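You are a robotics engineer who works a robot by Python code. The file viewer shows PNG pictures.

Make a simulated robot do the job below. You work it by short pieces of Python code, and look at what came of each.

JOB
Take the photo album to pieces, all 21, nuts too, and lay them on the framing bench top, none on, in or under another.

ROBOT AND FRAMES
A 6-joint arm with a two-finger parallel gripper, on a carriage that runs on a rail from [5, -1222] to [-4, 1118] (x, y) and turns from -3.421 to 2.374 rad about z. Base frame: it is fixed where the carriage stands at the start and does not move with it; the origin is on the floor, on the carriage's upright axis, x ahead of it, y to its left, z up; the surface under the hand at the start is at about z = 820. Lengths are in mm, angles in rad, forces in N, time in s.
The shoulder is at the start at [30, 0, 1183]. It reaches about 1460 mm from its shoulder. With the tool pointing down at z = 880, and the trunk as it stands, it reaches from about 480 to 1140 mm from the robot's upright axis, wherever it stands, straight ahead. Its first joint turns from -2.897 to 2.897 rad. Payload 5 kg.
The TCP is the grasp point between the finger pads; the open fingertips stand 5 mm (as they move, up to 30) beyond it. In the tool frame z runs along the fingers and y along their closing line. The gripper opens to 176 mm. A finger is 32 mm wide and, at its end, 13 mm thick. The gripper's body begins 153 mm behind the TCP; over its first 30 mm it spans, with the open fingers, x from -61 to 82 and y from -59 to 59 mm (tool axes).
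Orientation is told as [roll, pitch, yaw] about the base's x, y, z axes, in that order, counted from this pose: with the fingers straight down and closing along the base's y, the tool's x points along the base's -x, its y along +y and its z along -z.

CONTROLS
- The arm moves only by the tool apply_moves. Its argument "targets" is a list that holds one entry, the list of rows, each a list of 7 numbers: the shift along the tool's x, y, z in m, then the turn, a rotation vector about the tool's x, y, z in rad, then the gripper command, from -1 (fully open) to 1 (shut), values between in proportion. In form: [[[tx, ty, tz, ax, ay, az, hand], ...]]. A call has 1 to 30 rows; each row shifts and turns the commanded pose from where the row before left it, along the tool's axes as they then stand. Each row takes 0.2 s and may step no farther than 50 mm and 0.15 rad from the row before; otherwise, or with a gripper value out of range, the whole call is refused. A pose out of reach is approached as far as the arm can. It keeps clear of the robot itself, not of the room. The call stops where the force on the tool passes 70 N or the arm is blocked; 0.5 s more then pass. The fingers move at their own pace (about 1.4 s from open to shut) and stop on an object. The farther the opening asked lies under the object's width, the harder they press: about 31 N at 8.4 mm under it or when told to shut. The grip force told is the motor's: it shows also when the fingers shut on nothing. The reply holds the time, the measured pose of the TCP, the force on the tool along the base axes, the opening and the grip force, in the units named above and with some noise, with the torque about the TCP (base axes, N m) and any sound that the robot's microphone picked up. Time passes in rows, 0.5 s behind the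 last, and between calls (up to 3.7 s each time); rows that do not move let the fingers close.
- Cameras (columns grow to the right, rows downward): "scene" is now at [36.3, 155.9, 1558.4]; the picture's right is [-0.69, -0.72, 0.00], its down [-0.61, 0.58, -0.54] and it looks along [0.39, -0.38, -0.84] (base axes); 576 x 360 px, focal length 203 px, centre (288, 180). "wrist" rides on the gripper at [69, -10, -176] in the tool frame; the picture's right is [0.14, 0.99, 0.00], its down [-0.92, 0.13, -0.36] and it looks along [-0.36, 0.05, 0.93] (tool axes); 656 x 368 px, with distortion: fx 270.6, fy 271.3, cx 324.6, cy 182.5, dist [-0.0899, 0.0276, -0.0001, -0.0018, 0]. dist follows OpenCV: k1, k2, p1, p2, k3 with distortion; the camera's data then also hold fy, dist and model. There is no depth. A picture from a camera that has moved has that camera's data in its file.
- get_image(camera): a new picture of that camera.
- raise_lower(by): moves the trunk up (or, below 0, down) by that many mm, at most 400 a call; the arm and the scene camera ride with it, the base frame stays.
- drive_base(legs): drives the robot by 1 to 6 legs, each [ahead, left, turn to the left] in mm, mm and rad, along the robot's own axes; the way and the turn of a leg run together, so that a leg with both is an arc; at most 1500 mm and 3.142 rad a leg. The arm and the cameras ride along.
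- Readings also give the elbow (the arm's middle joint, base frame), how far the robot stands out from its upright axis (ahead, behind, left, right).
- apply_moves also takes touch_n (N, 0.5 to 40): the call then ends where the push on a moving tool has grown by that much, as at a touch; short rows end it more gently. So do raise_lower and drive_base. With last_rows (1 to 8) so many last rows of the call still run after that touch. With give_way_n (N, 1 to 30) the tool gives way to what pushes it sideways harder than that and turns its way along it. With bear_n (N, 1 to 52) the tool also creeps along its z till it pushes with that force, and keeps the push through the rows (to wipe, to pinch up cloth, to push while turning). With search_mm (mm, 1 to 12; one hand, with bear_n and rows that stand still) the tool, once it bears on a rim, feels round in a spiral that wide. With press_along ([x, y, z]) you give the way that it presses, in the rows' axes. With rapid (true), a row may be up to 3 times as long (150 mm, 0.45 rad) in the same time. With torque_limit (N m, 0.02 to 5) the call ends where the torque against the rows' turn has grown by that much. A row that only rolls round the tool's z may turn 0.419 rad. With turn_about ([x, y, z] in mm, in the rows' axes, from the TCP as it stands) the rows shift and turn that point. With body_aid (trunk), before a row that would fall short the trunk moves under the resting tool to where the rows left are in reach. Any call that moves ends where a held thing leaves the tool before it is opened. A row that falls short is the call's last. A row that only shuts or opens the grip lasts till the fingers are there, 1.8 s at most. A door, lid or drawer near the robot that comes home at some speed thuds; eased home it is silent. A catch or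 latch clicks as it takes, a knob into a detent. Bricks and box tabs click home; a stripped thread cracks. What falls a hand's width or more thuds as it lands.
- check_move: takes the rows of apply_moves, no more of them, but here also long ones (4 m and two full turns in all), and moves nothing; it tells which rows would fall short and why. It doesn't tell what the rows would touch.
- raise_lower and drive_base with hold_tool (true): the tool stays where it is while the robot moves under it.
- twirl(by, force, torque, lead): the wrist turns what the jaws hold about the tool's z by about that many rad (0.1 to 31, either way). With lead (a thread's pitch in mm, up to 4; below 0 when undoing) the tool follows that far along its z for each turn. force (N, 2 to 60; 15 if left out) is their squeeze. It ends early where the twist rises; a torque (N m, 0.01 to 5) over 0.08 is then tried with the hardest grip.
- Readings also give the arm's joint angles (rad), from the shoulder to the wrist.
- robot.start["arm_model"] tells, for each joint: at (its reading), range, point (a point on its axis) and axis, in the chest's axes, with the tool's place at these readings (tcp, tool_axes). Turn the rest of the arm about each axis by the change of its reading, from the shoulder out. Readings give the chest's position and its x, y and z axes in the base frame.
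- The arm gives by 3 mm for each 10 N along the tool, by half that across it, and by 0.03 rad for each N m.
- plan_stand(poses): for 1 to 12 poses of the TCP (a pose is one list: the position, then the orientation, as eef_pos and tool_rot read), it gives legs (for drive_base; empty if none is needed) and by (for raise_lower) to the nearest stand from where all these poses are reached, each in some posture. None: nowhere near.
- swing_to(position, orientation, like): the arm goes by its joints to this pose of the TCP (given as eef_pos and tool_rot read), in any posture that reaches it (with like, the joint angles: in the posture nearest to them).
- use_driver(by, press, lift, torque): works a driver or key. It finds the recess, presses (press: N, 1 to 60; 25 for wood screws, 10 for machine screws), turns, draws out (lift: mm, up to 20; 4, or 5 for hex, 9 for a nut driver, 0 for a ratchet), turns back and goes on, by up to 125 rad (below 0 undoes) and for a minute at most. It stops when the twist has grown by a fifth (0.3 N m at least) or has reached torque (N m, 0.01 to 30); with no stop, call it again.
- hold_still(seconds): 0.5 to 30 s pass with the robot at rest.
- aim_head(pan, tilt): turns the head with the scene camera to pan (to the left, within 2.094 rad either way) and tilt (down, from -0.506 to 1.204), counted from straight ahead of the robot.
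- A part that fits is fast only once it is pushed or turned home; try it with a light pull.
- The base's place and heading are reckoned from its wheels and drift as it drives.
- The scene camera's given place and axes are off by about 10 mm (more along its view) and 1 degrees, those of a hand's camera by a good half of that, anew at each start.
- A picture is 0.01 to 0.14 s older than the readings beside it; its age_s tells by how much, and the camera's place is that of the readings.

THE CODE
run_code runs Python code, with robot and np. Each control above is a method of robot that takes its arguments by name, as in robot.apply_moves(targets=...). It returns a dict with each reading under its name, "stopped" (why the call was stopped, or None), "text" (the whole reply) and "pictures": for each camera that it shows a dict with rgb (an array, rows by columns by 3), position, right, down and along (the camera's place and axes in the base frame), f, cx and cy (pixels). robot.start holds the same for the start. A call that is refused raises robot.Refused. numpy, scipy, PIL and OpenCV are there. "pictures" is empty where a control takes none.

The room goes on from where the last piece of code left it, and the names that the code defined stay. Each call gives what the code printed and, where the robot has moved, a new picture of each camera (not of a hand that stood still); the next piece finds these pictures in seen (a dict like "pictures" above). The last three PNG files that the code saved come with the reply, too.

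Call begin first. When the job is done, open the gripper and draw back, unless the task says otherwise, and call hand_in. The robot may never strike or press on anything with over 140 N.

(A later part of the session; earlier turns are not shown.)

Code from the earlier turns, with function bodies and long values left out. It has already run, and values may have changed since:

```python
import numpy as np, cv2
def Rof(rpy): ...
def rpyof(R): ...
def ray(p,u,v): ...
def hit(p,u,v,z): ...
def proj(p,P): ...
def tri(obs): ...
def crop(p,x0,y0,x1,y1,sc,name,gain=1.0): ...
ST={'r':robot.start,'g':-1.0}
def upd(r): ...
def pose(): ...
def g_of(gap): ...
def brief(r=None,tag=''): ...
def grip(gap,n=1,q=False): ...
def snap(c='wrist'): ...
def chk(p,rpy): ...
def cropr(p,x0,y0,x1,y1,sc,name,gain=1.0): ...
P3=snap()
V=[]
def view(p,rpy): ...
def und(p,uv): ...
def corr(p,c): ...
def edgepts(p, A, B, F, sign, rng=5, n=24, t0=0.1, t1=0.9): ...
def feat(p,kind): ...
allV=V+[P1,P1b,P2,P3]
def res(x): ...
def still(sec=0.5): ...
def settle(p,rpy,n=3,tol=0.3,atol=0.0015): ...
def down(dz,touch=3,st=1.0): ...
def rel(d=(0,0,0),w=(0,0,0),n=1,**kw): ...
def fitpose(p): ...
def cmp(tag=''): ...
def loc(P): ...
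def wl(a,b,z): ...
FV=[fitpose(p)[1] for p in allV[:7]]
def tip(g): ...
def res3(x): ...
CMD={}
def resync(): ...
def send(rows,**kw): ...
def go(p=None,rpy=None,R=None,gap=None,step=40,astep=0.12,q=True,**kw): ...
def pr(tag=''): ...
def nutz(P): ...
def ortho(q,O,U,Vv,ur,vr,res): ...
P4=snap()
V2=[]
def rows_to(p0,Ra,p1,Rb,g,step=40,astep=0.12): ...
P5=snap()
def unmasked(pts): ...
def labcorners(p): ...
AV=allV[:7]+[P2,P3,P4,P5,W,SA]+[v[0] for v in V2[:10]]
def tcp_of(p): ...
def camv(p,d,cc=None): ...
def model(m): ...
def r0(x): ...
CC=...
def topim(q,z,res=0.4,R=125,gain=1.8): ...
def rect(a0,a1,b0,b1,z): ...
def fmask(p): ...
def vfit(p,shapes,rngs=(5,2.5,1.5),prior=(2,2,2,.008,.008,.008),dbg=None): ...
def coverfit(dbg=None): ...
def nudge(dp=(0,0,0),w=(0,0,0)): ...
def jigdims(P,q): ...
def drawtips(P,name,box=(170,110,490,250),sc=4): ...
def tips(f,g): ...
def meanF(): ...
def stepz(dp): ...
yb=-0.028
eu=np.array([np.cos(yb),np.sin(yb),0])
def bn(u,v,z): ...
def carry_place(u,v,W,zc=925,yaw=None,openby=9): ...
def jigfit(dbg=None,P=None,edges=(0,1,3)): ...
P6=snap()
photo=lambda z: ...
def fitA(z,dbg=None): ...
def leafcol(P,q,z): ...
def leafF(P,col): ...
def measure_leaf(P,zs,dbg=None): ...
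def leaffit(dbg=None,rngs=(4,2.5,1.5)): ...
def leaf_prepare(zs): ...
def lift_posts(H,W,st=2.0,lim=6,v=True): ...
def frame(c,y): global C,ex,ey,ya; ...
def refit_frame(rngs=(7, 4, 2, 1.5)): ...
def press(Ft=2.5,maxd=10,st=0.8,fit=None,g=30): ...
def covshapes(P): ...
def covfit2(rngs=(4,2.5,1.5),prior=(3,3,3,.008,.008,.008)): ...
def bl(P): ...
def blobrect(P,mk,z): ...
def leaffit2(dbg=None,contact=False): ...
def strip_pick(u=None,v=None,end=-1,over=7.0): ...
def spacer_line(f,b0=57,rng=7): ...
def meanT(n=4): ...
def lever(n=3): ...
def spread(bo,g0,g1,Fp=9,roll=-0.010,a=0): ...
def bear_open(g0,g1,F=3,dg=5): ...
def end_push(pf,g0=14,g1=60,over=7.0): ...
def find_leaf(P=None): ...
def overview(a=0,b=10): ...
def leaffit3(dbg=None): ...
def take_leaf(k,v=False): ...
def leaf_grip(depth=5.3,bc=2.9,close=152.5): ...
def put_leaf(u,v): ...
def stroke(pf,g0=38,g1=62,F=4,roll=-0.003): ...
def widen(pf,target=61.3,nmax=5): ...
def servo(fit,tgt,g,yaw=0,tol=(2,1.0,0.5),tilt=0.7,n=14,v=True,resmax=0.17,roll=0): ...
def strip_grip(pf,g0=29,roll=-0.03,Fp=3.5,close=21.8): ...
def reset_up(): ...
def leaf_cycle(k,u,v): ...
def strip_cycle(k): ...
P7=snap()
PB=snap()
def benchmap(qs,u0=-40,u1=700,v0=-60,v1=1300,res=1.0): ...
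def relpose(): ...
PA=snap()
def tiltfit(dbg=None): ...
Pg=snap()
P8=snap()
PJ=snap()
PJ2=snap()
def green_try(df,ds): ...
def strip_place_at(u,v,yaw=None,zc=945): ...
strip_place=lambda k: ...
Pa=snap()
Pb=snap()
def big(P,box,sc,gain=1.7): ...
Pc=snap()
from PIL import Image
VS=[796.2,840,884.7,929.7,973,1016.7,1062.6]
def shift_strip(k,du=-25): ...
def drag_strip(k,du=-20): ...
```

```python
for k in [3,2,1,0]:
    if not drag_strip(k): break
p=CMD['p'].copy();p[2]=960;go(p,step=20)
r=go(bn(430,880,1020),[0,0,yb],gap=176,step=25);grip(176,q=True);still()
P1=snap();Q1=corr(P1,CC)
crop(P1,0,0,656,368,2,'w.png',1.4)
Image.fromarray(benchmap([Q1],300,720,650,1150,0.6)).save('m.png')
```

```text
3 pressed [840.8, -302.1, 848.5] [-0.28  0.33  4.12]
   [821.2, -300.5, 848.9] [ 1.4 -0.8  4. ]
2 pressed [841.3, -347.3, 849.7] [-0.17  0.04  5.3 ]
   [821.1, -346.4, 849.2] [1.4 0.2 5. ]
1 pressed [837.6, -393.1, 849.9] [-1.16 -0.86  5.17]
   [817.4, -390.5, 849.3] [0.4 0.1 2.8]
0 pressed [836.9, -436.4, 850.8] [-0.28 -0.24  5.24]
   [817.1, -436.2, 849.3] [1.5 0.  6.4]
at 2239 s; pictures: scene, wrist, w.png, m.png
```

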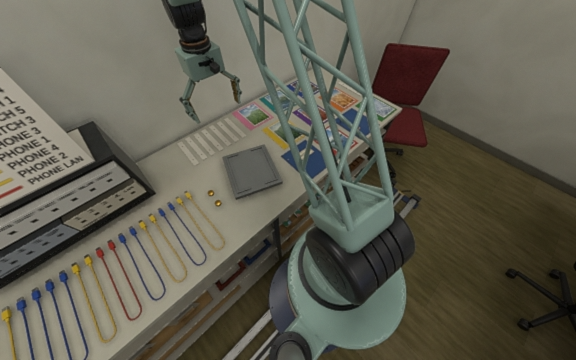

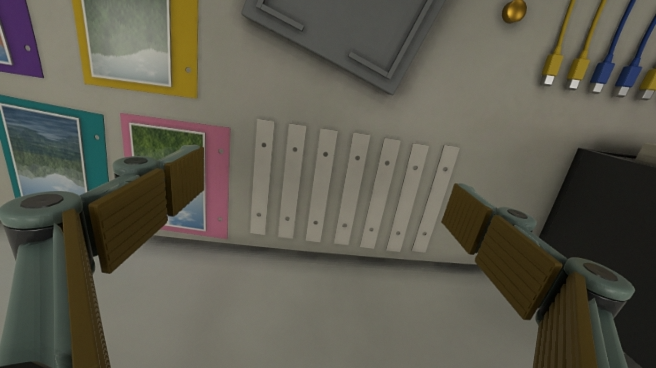

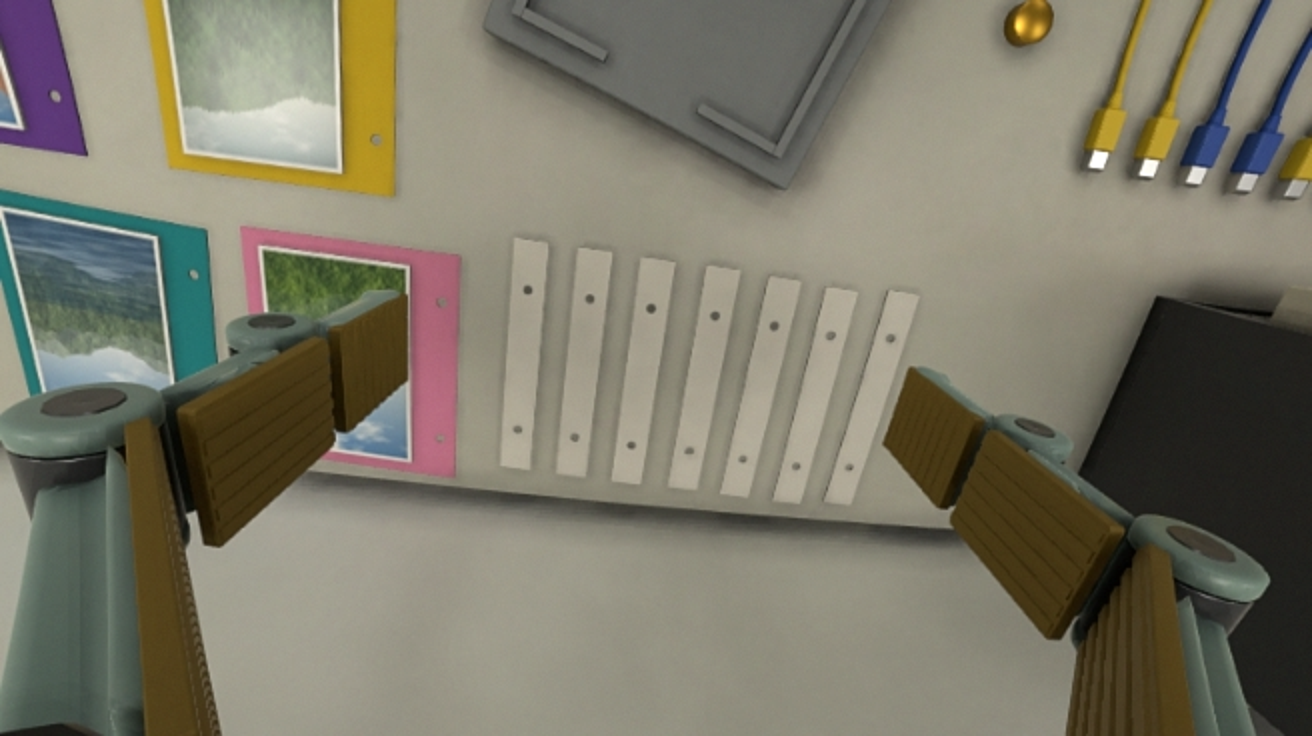

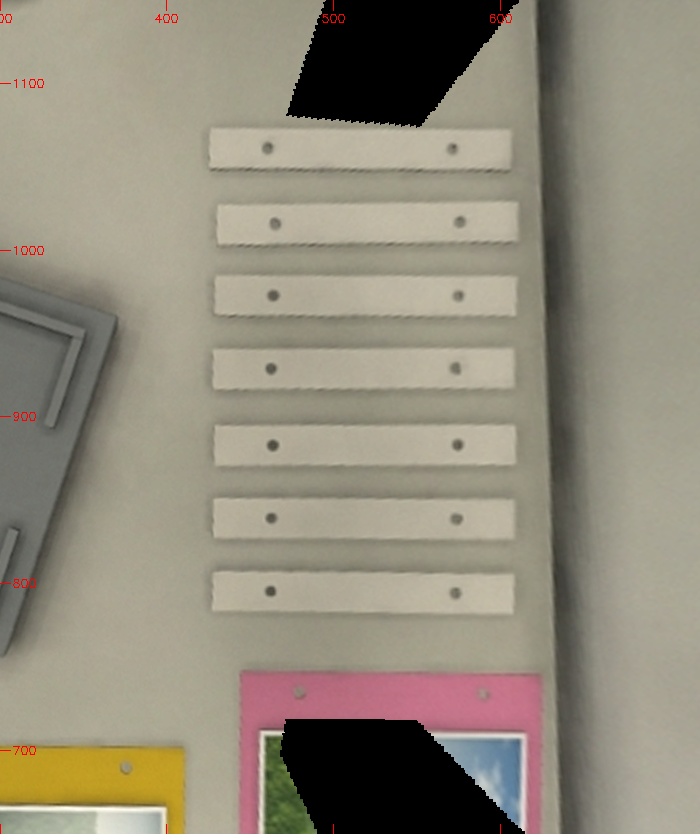

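```python
QS=[Q1]
r=go(bn(330,880,1040),[0,0,yb],step=25);still();QS.append(corr(snap(),CC))
r=go(bn(330,650,1040),[0,0,yb],step=30);still();QS.append(corr(snap(),CC))
r=upd(robot.drive_base(legs=[[0,-450,0]]));resync();print(r['text'])
```

```text
t: 2246.7
eef_pos: [632.5, -1021.3, 1039.9]
tool_rot: [0.002, 0.003, -0.041]
force: [0.4, -0.8, 0.7]
wrist_torque: [-0.01, 0.02, 0.02]
finger_gap: 175.8
finger_force: 0.0
joint angles: [0.504, 0.529, 0.0, 1.965, -0.002, 0.651, -0.463]
elbow: [353.4, -864.5, 1718.9]
trunk travel left (down, up): [-150.0, 200.0]
robot x, y, heading: [2.4, -689.0, 0.004]
stands out: [703.0, 247.0, 2037.0, 765.0]
chest position: [2.4, -686.8, 1182.9]
chest axes: [[1.0, -0.0023, 0.0], [0.0023, 1.0, 0.0001], [0.0, -0.0001, 1.0]]
head pan, tilt: [-0.764, 0.995]
at 2247 s; pictures: scene, wrist
```

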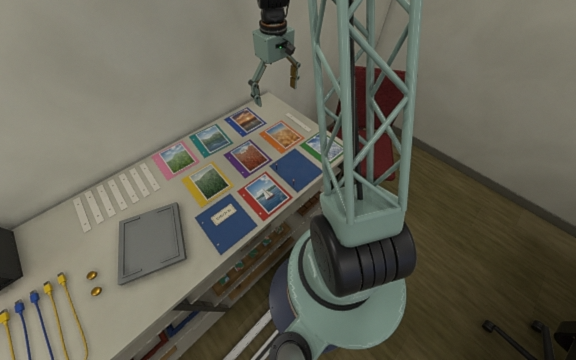

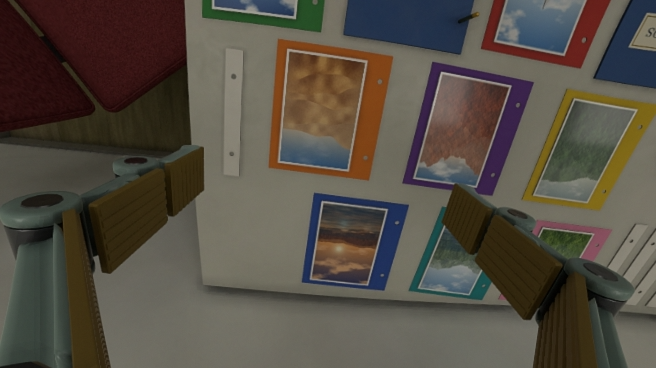

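```python
still();QS.append(corr(snap(),CC))
for (u,v) in [(330,430),(150,620),(150,400),(150,150)]:
    r=go(bn(u,v,1040),[0,0,yb],step=30);still();QS.append(corr(snap(),CC))
    if r['stopped']: break
Image.fromarray(benchmap(QS,-40,700,-60,1200,1.0)).save('m.png')
```

```text
at 2258 s; pictures: scene, wrist, m.png
```

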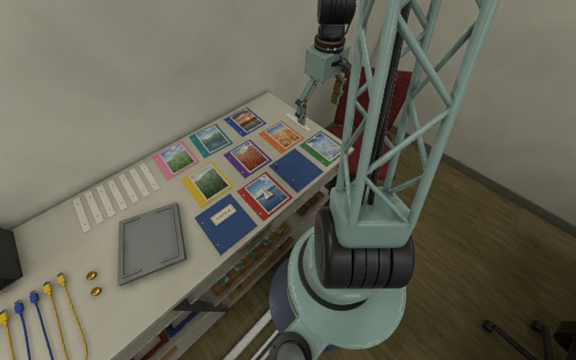

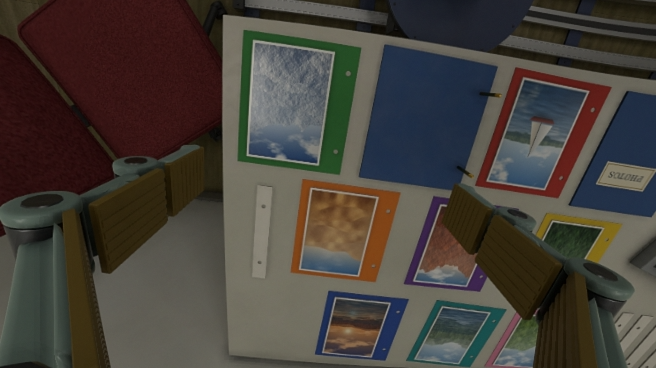

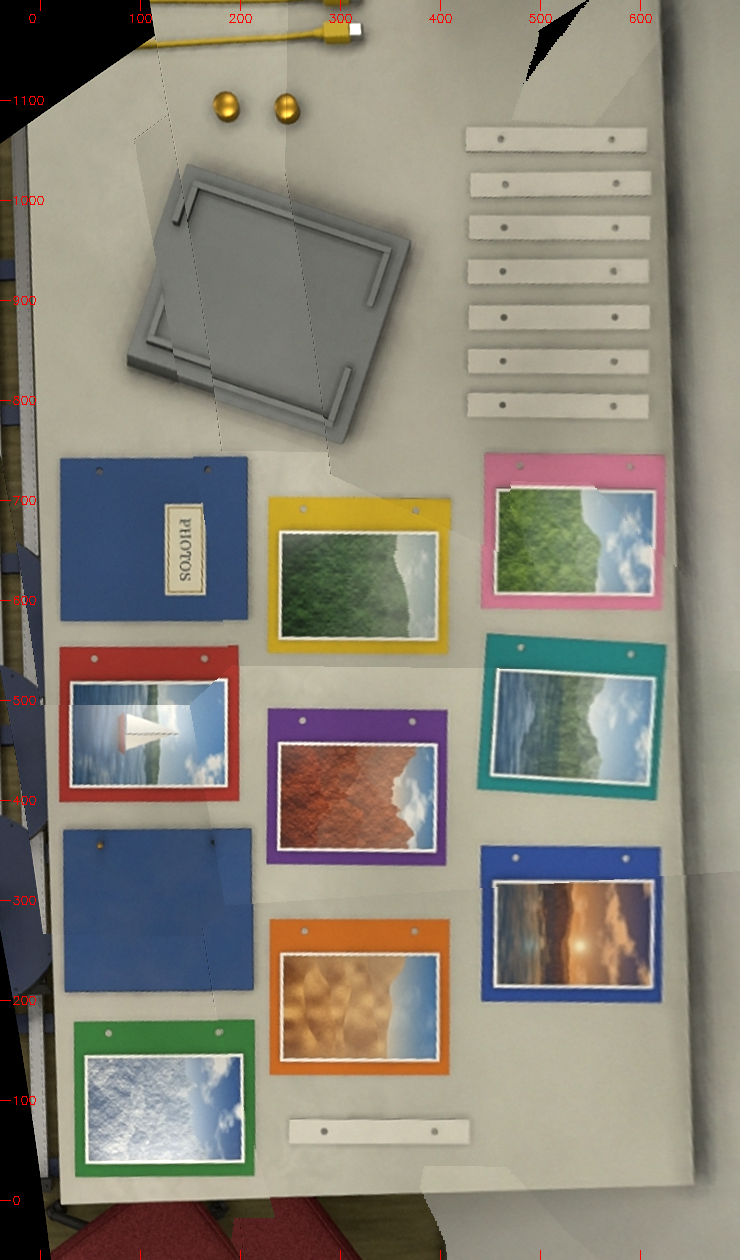

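```python
def sheet(Ps,name,gain=1.6):
    ims=[np.clip(p['rgb']*gain,0,255).astype(np.uint8) for p in Ps]
    if len(ims)%2: ims.append(np.zeros_like(ims[0]))
    Image.fromarray(np.vstack([np.hstack(ims[i:i+2]) for i in range(0,len(ims),2)])).save(name)
for n in ['Pa','Pb','Pc','PJ','PJ2','P8','Pg','PA','PB','P7','P6','P5','P4','P3','P2']:
    p=globals()[n];print(n,np.round(p['position']),np.round(p['along'],2),p['rgb'].shape)
sheet([Pa,Pb,Pc,PJ,PJ2,P8],'a.png')
sheet([Pg,PA,PB,P7,P6,P5],'b.png')
st=robot.start['pictures']
Image.fromarray(st['scene']['rgb']).resize((1440,900),Image.BICUBIC).save('c.png')
print(len(V),len(allV),len(V2),len(AV),len(FV))
```

```text
Pa [ 365. -936. 1061.] [ 0.36  0.05 -0.93] (368, 656, 3)
Pb [ 368. -567. 1027.] [ 0.36  0.05 -0.93] (368, 656, 3)
Pc [ 435. -742.  928.] [-0.03  0.94 -0.34] (368, 656, 3)
PJ [ 464. -310. 1066.] [ 0.36 -0.07 -0.93] (368, 656, 3)
PJ2 [ 463. -562. 1005.] [ 0.22  0.79 -0.57] (368, 656, 3)
P8 [ 414. -643. 1013.] [ 0.02 -0.84 -0.55] (368, 656, 3)
Pg [ 474. -296. 1031.] [ 0.37 -0.05 -0.93] (368, 656, 3)
PA [ 478. -291. 1091.] [ 0.36 -0.08 -0.93] (368, 656, 3)
PB [  369. -1026.  1226.] [ 0.36  0.04 -0.93] (368, 656, 3)
P7 [ 456. -589.  998.] [ 0.25  0.85 -0.46] (368, 656, 3)
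P6 [ 453. -587.  964.] [ 0.28  0.9  -0.35] (368, 656, 3)
P5 [ 468. -309. 1105.] [ 0.35 -0.09 -0.93] (368, 656, 3)
P4 [ 443. -584.  966.] [ 0.31  0.89 -0.34] (368, 656, 3)
P3 [ 550.  -14. 1021.] [ 0.06 -0.84 -0.54] (368, 656, 3)
P2 [ 445. -611. 1006.] [ 0.26  0.84 -0.49] (368, 656, 3)
5 9 11 23 7
at 2258 s; pictures: a.png, b.png, c.png
```

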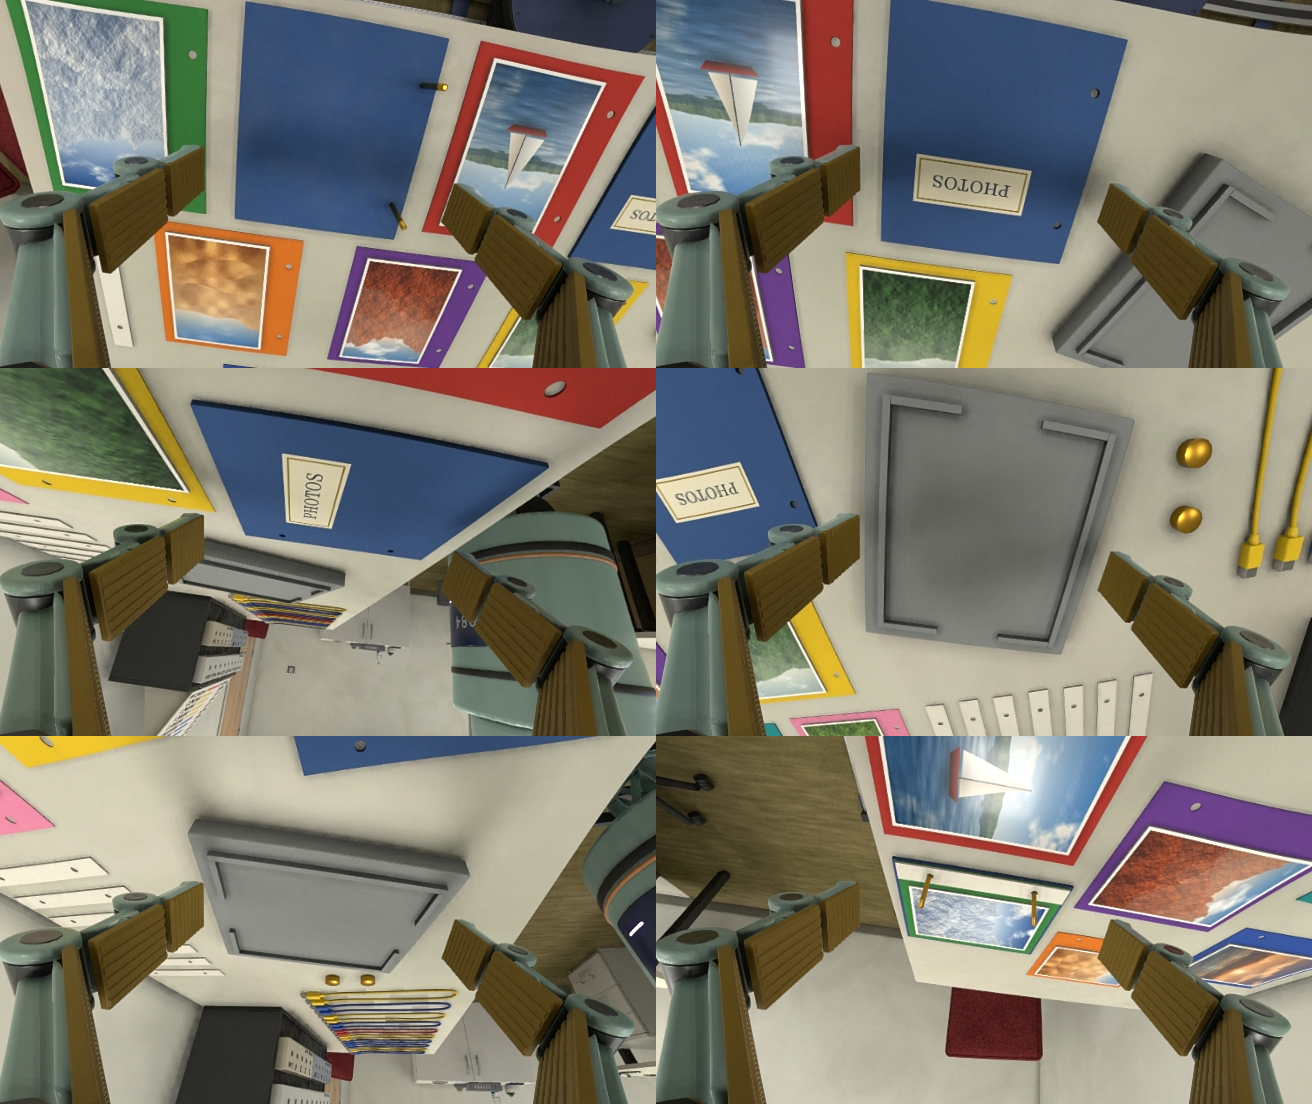

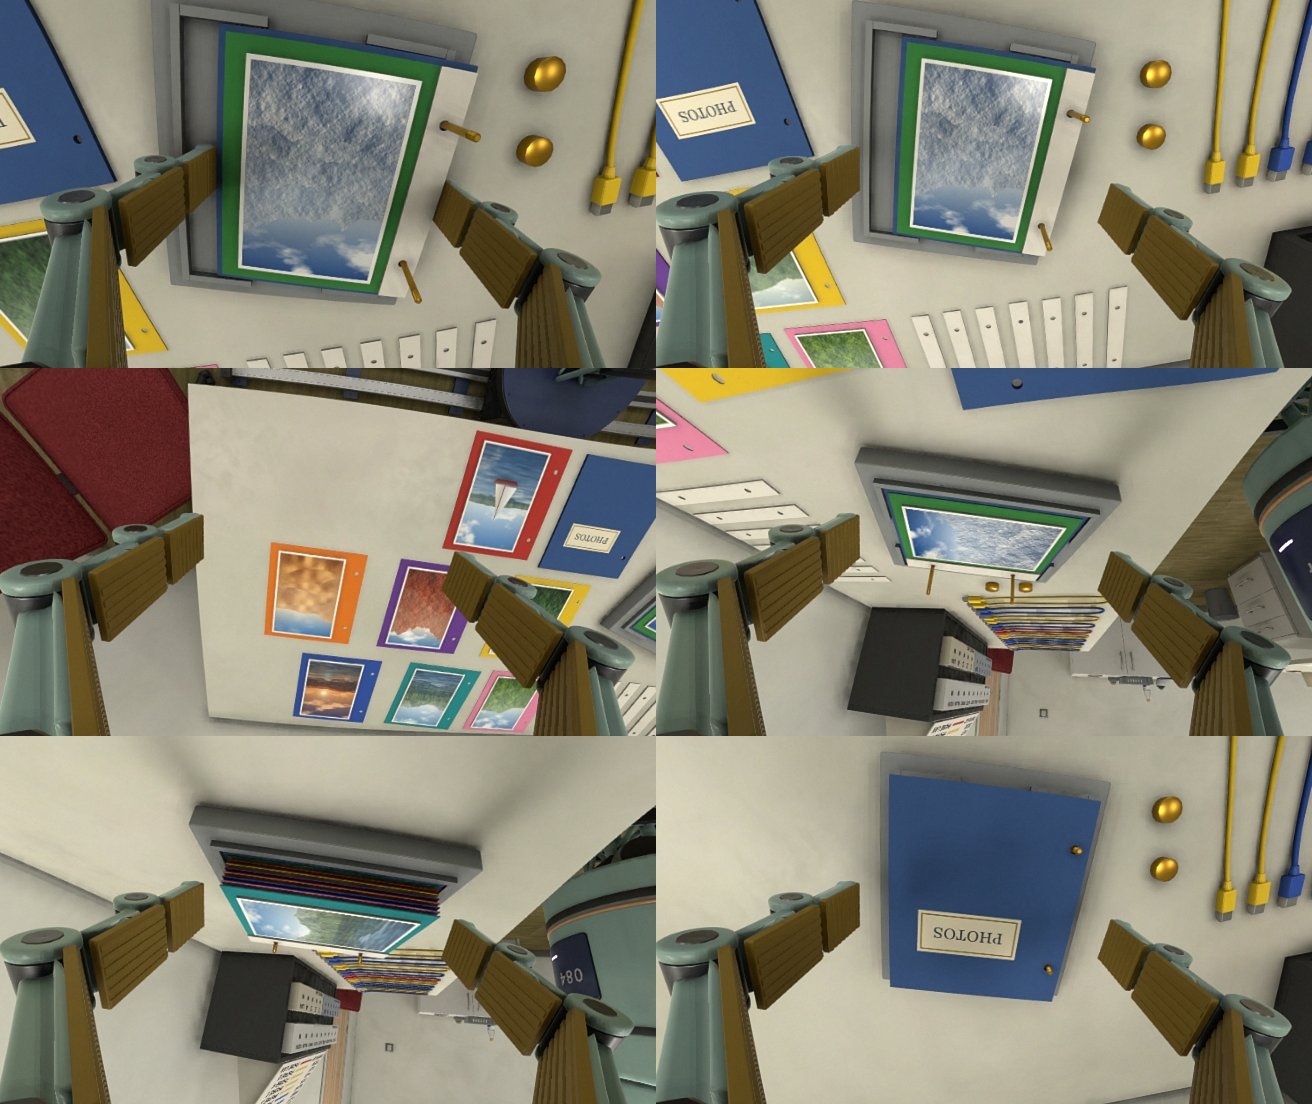

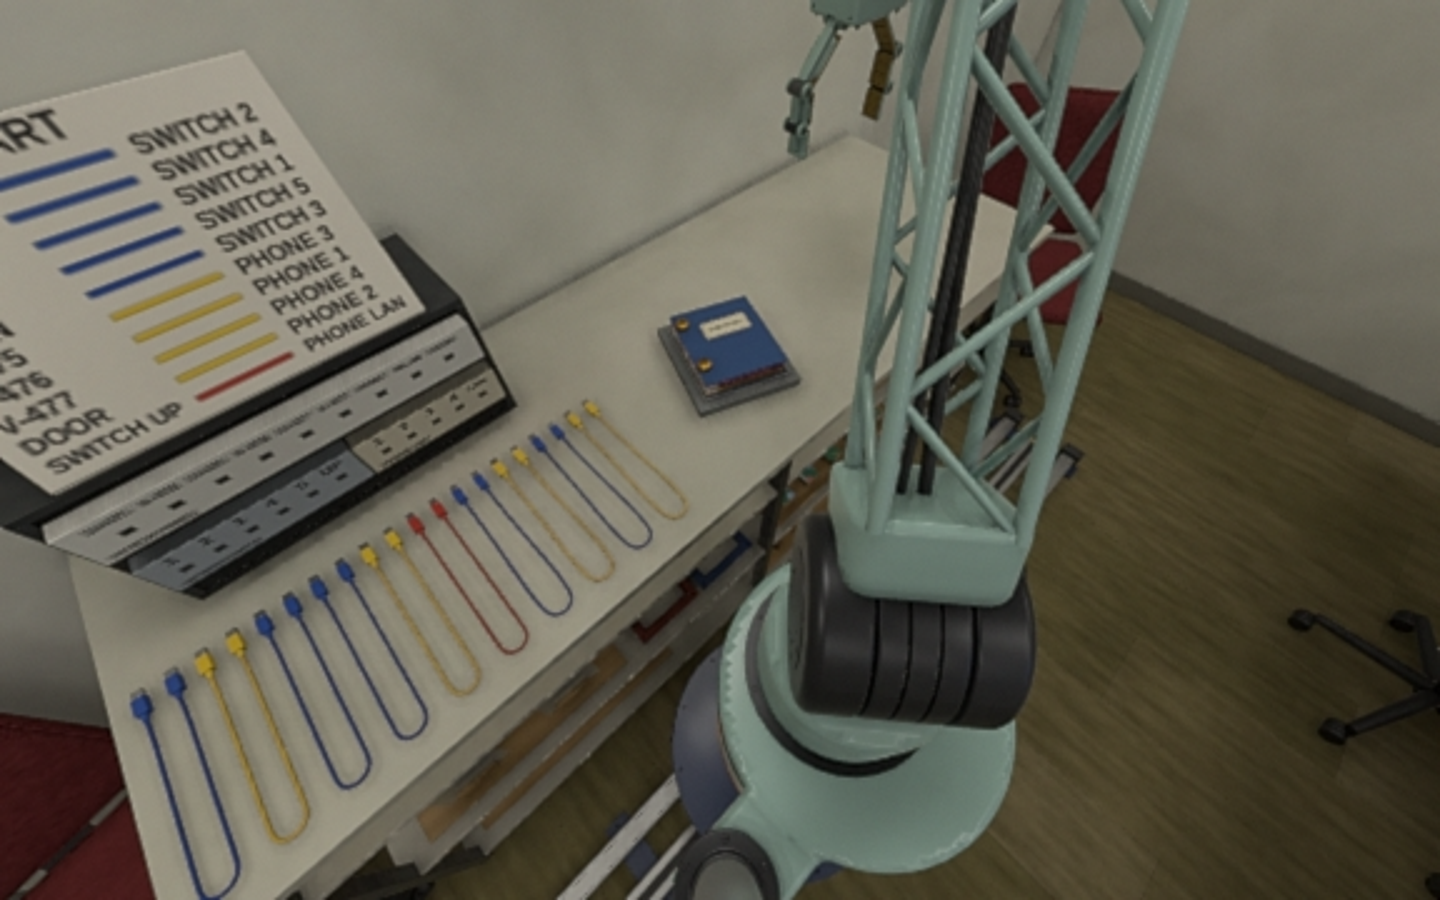

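```python
def rot(P,box,sc,gain): return big(P,box,sc,gain)[::-1,::-1]
Image.fromarray(np.vstack([rot(P4,(150,50,530,250),3.5,2.2),rot(P6,(150,50,530,250),3.5,2.2)])).save('a.png')
Image.fromarray(np.vstack([rot(P3,(150,50,530,300),3.5,1.8),rot(P8,(190,90,470,240),1330/280,1.8)[:,:1330]])).save('b.png')
Image.fromarray(rot(Pc,(170,10,570,210),3.5,2.2)).save('c.png')
```

```text
at 2258 s; pictures: a.png, b.png, c.png
```

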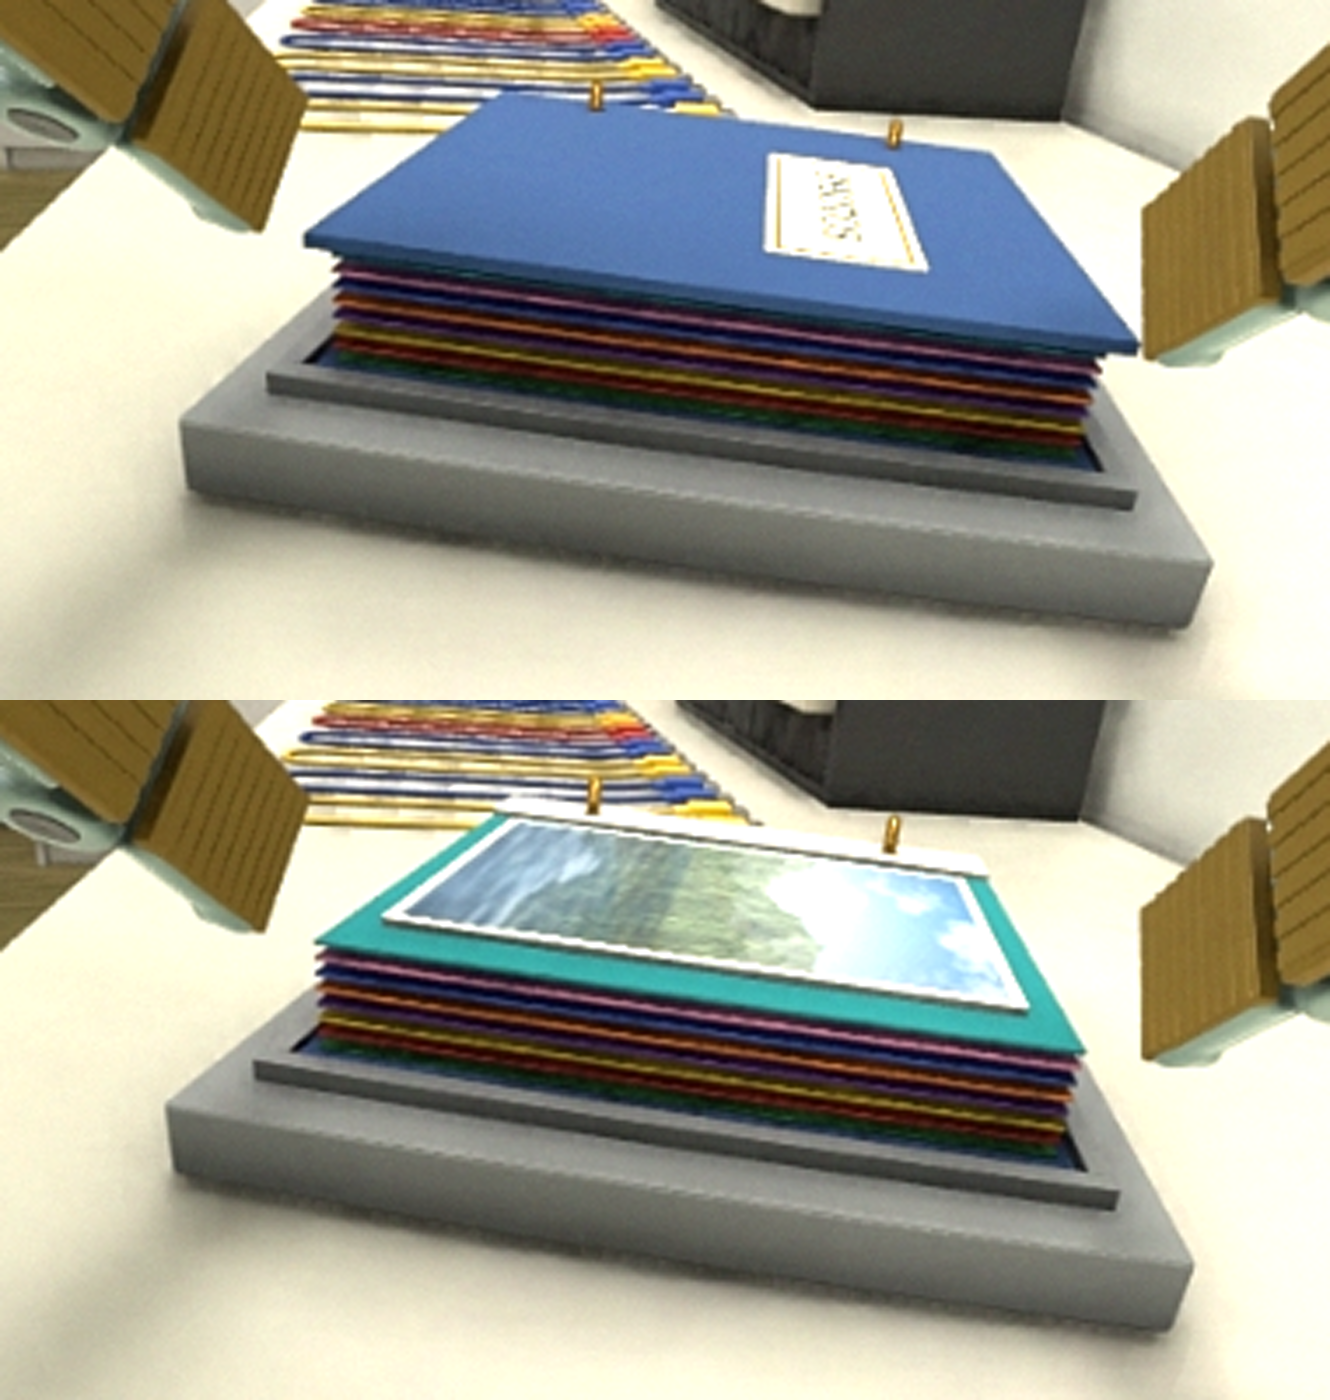

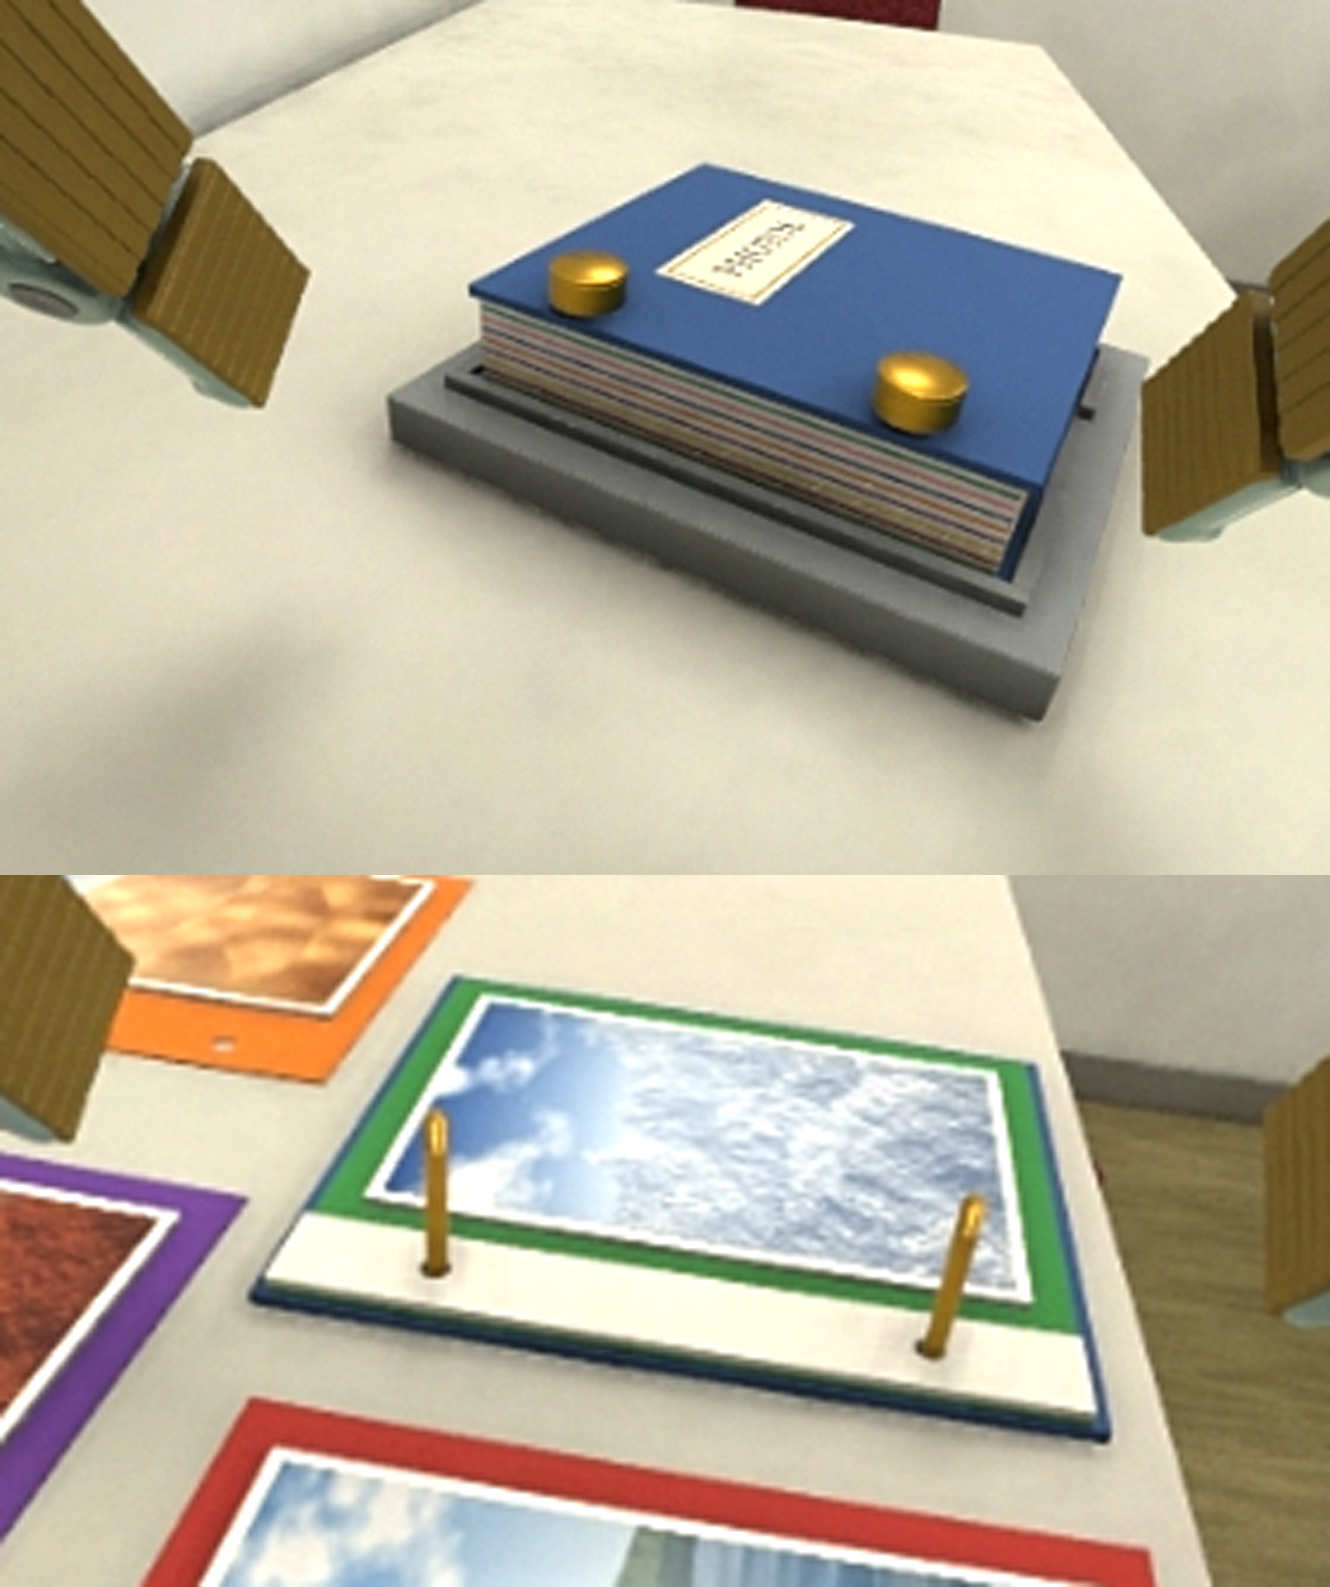

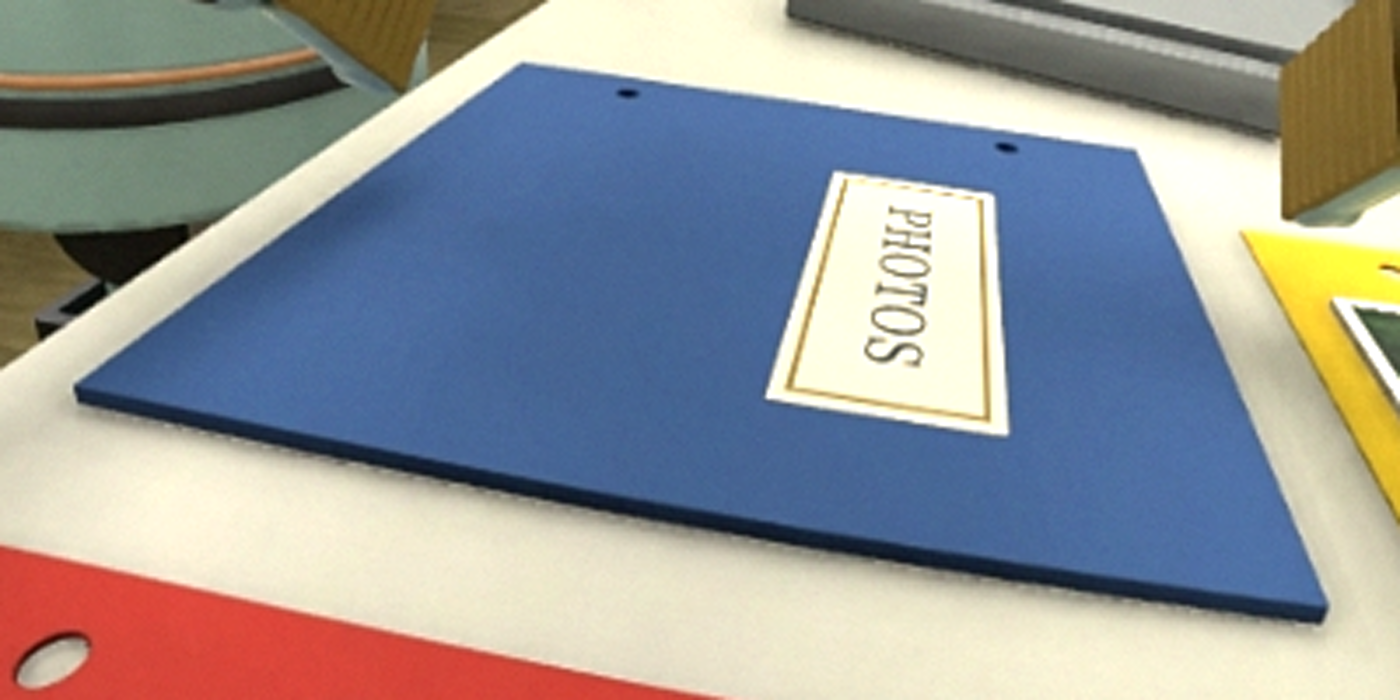

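```python
r=go(bn(230,330,1150),[0,0,yb],gap=176,step=25);still(2);print(ST['r']['text'])
s=snap('scene');crop(s,40,60,400,320,3.5,'s.png',1.2)
crop(snap(),0,0,656,368,2,'w.png',1.4)
```

```text
t: 2262.8
eef_pos: [526.6, -893.2, 1150.1]
tool_rot: [-0.002, 0.0, -0.028]
force: [1.0, 0.3, -0.1]
mean force: [0.01, -0.01, 0.04]
wrist_torque: [0.0, -0.02, 0.0]
finger_gap: 175.8
finger_force: 0.0
joint angles: [0.389, 0.229, 0.0, 2.19, 0.0, 0.723, -0.365]
elbow: [208.5, -761.2, 1803.3]
trunk travel left (down, up): [-150.0, 200.0]
robot x, y, heading: [2.4, -689.5, 0.004]
stands out: [595.0, 247.0, 2037.0, 765.0]
chest position: [2.7, -688.0, 1183.3]
chest axes: [[1.0, -0.0024, 0.0], [0.0024, 1.0, 0.0], [0.0, 0.0, 1.0]]
head pan, tilt: [-0.764, 0.995]
at 2263 s; pictures: scene, wrist, s.png, w.png
```

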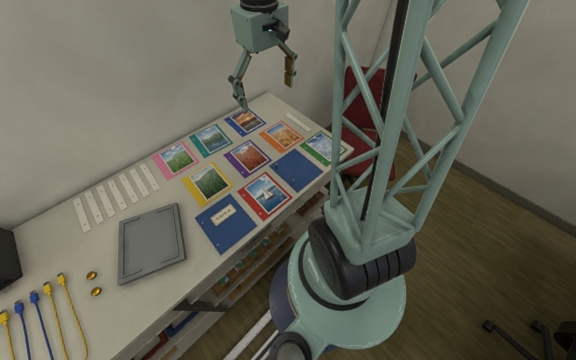

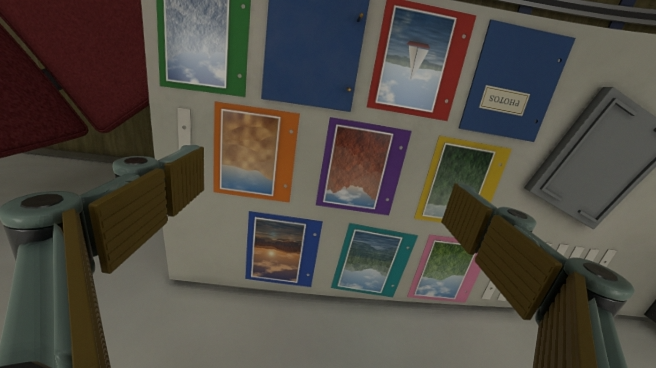

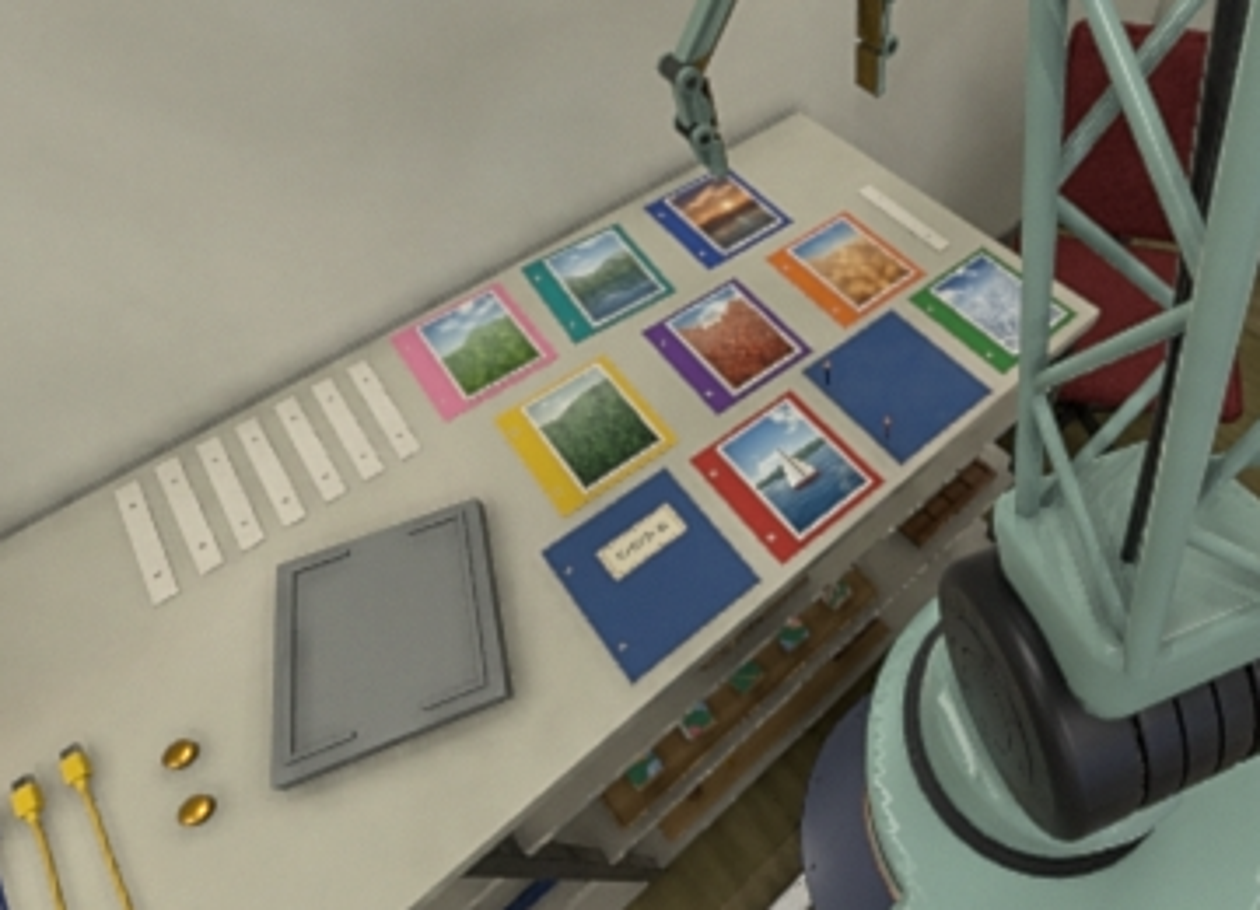

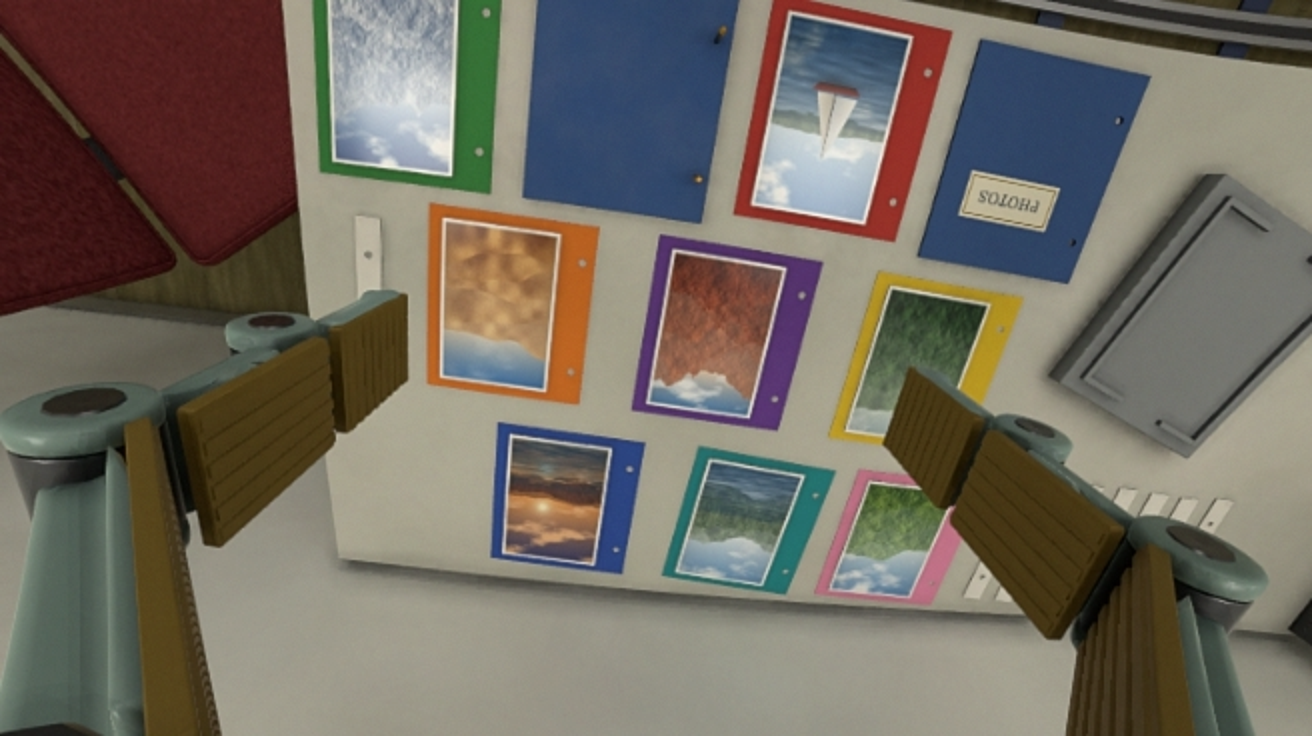

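Request:
hand_in()

```text
Handed in.
```

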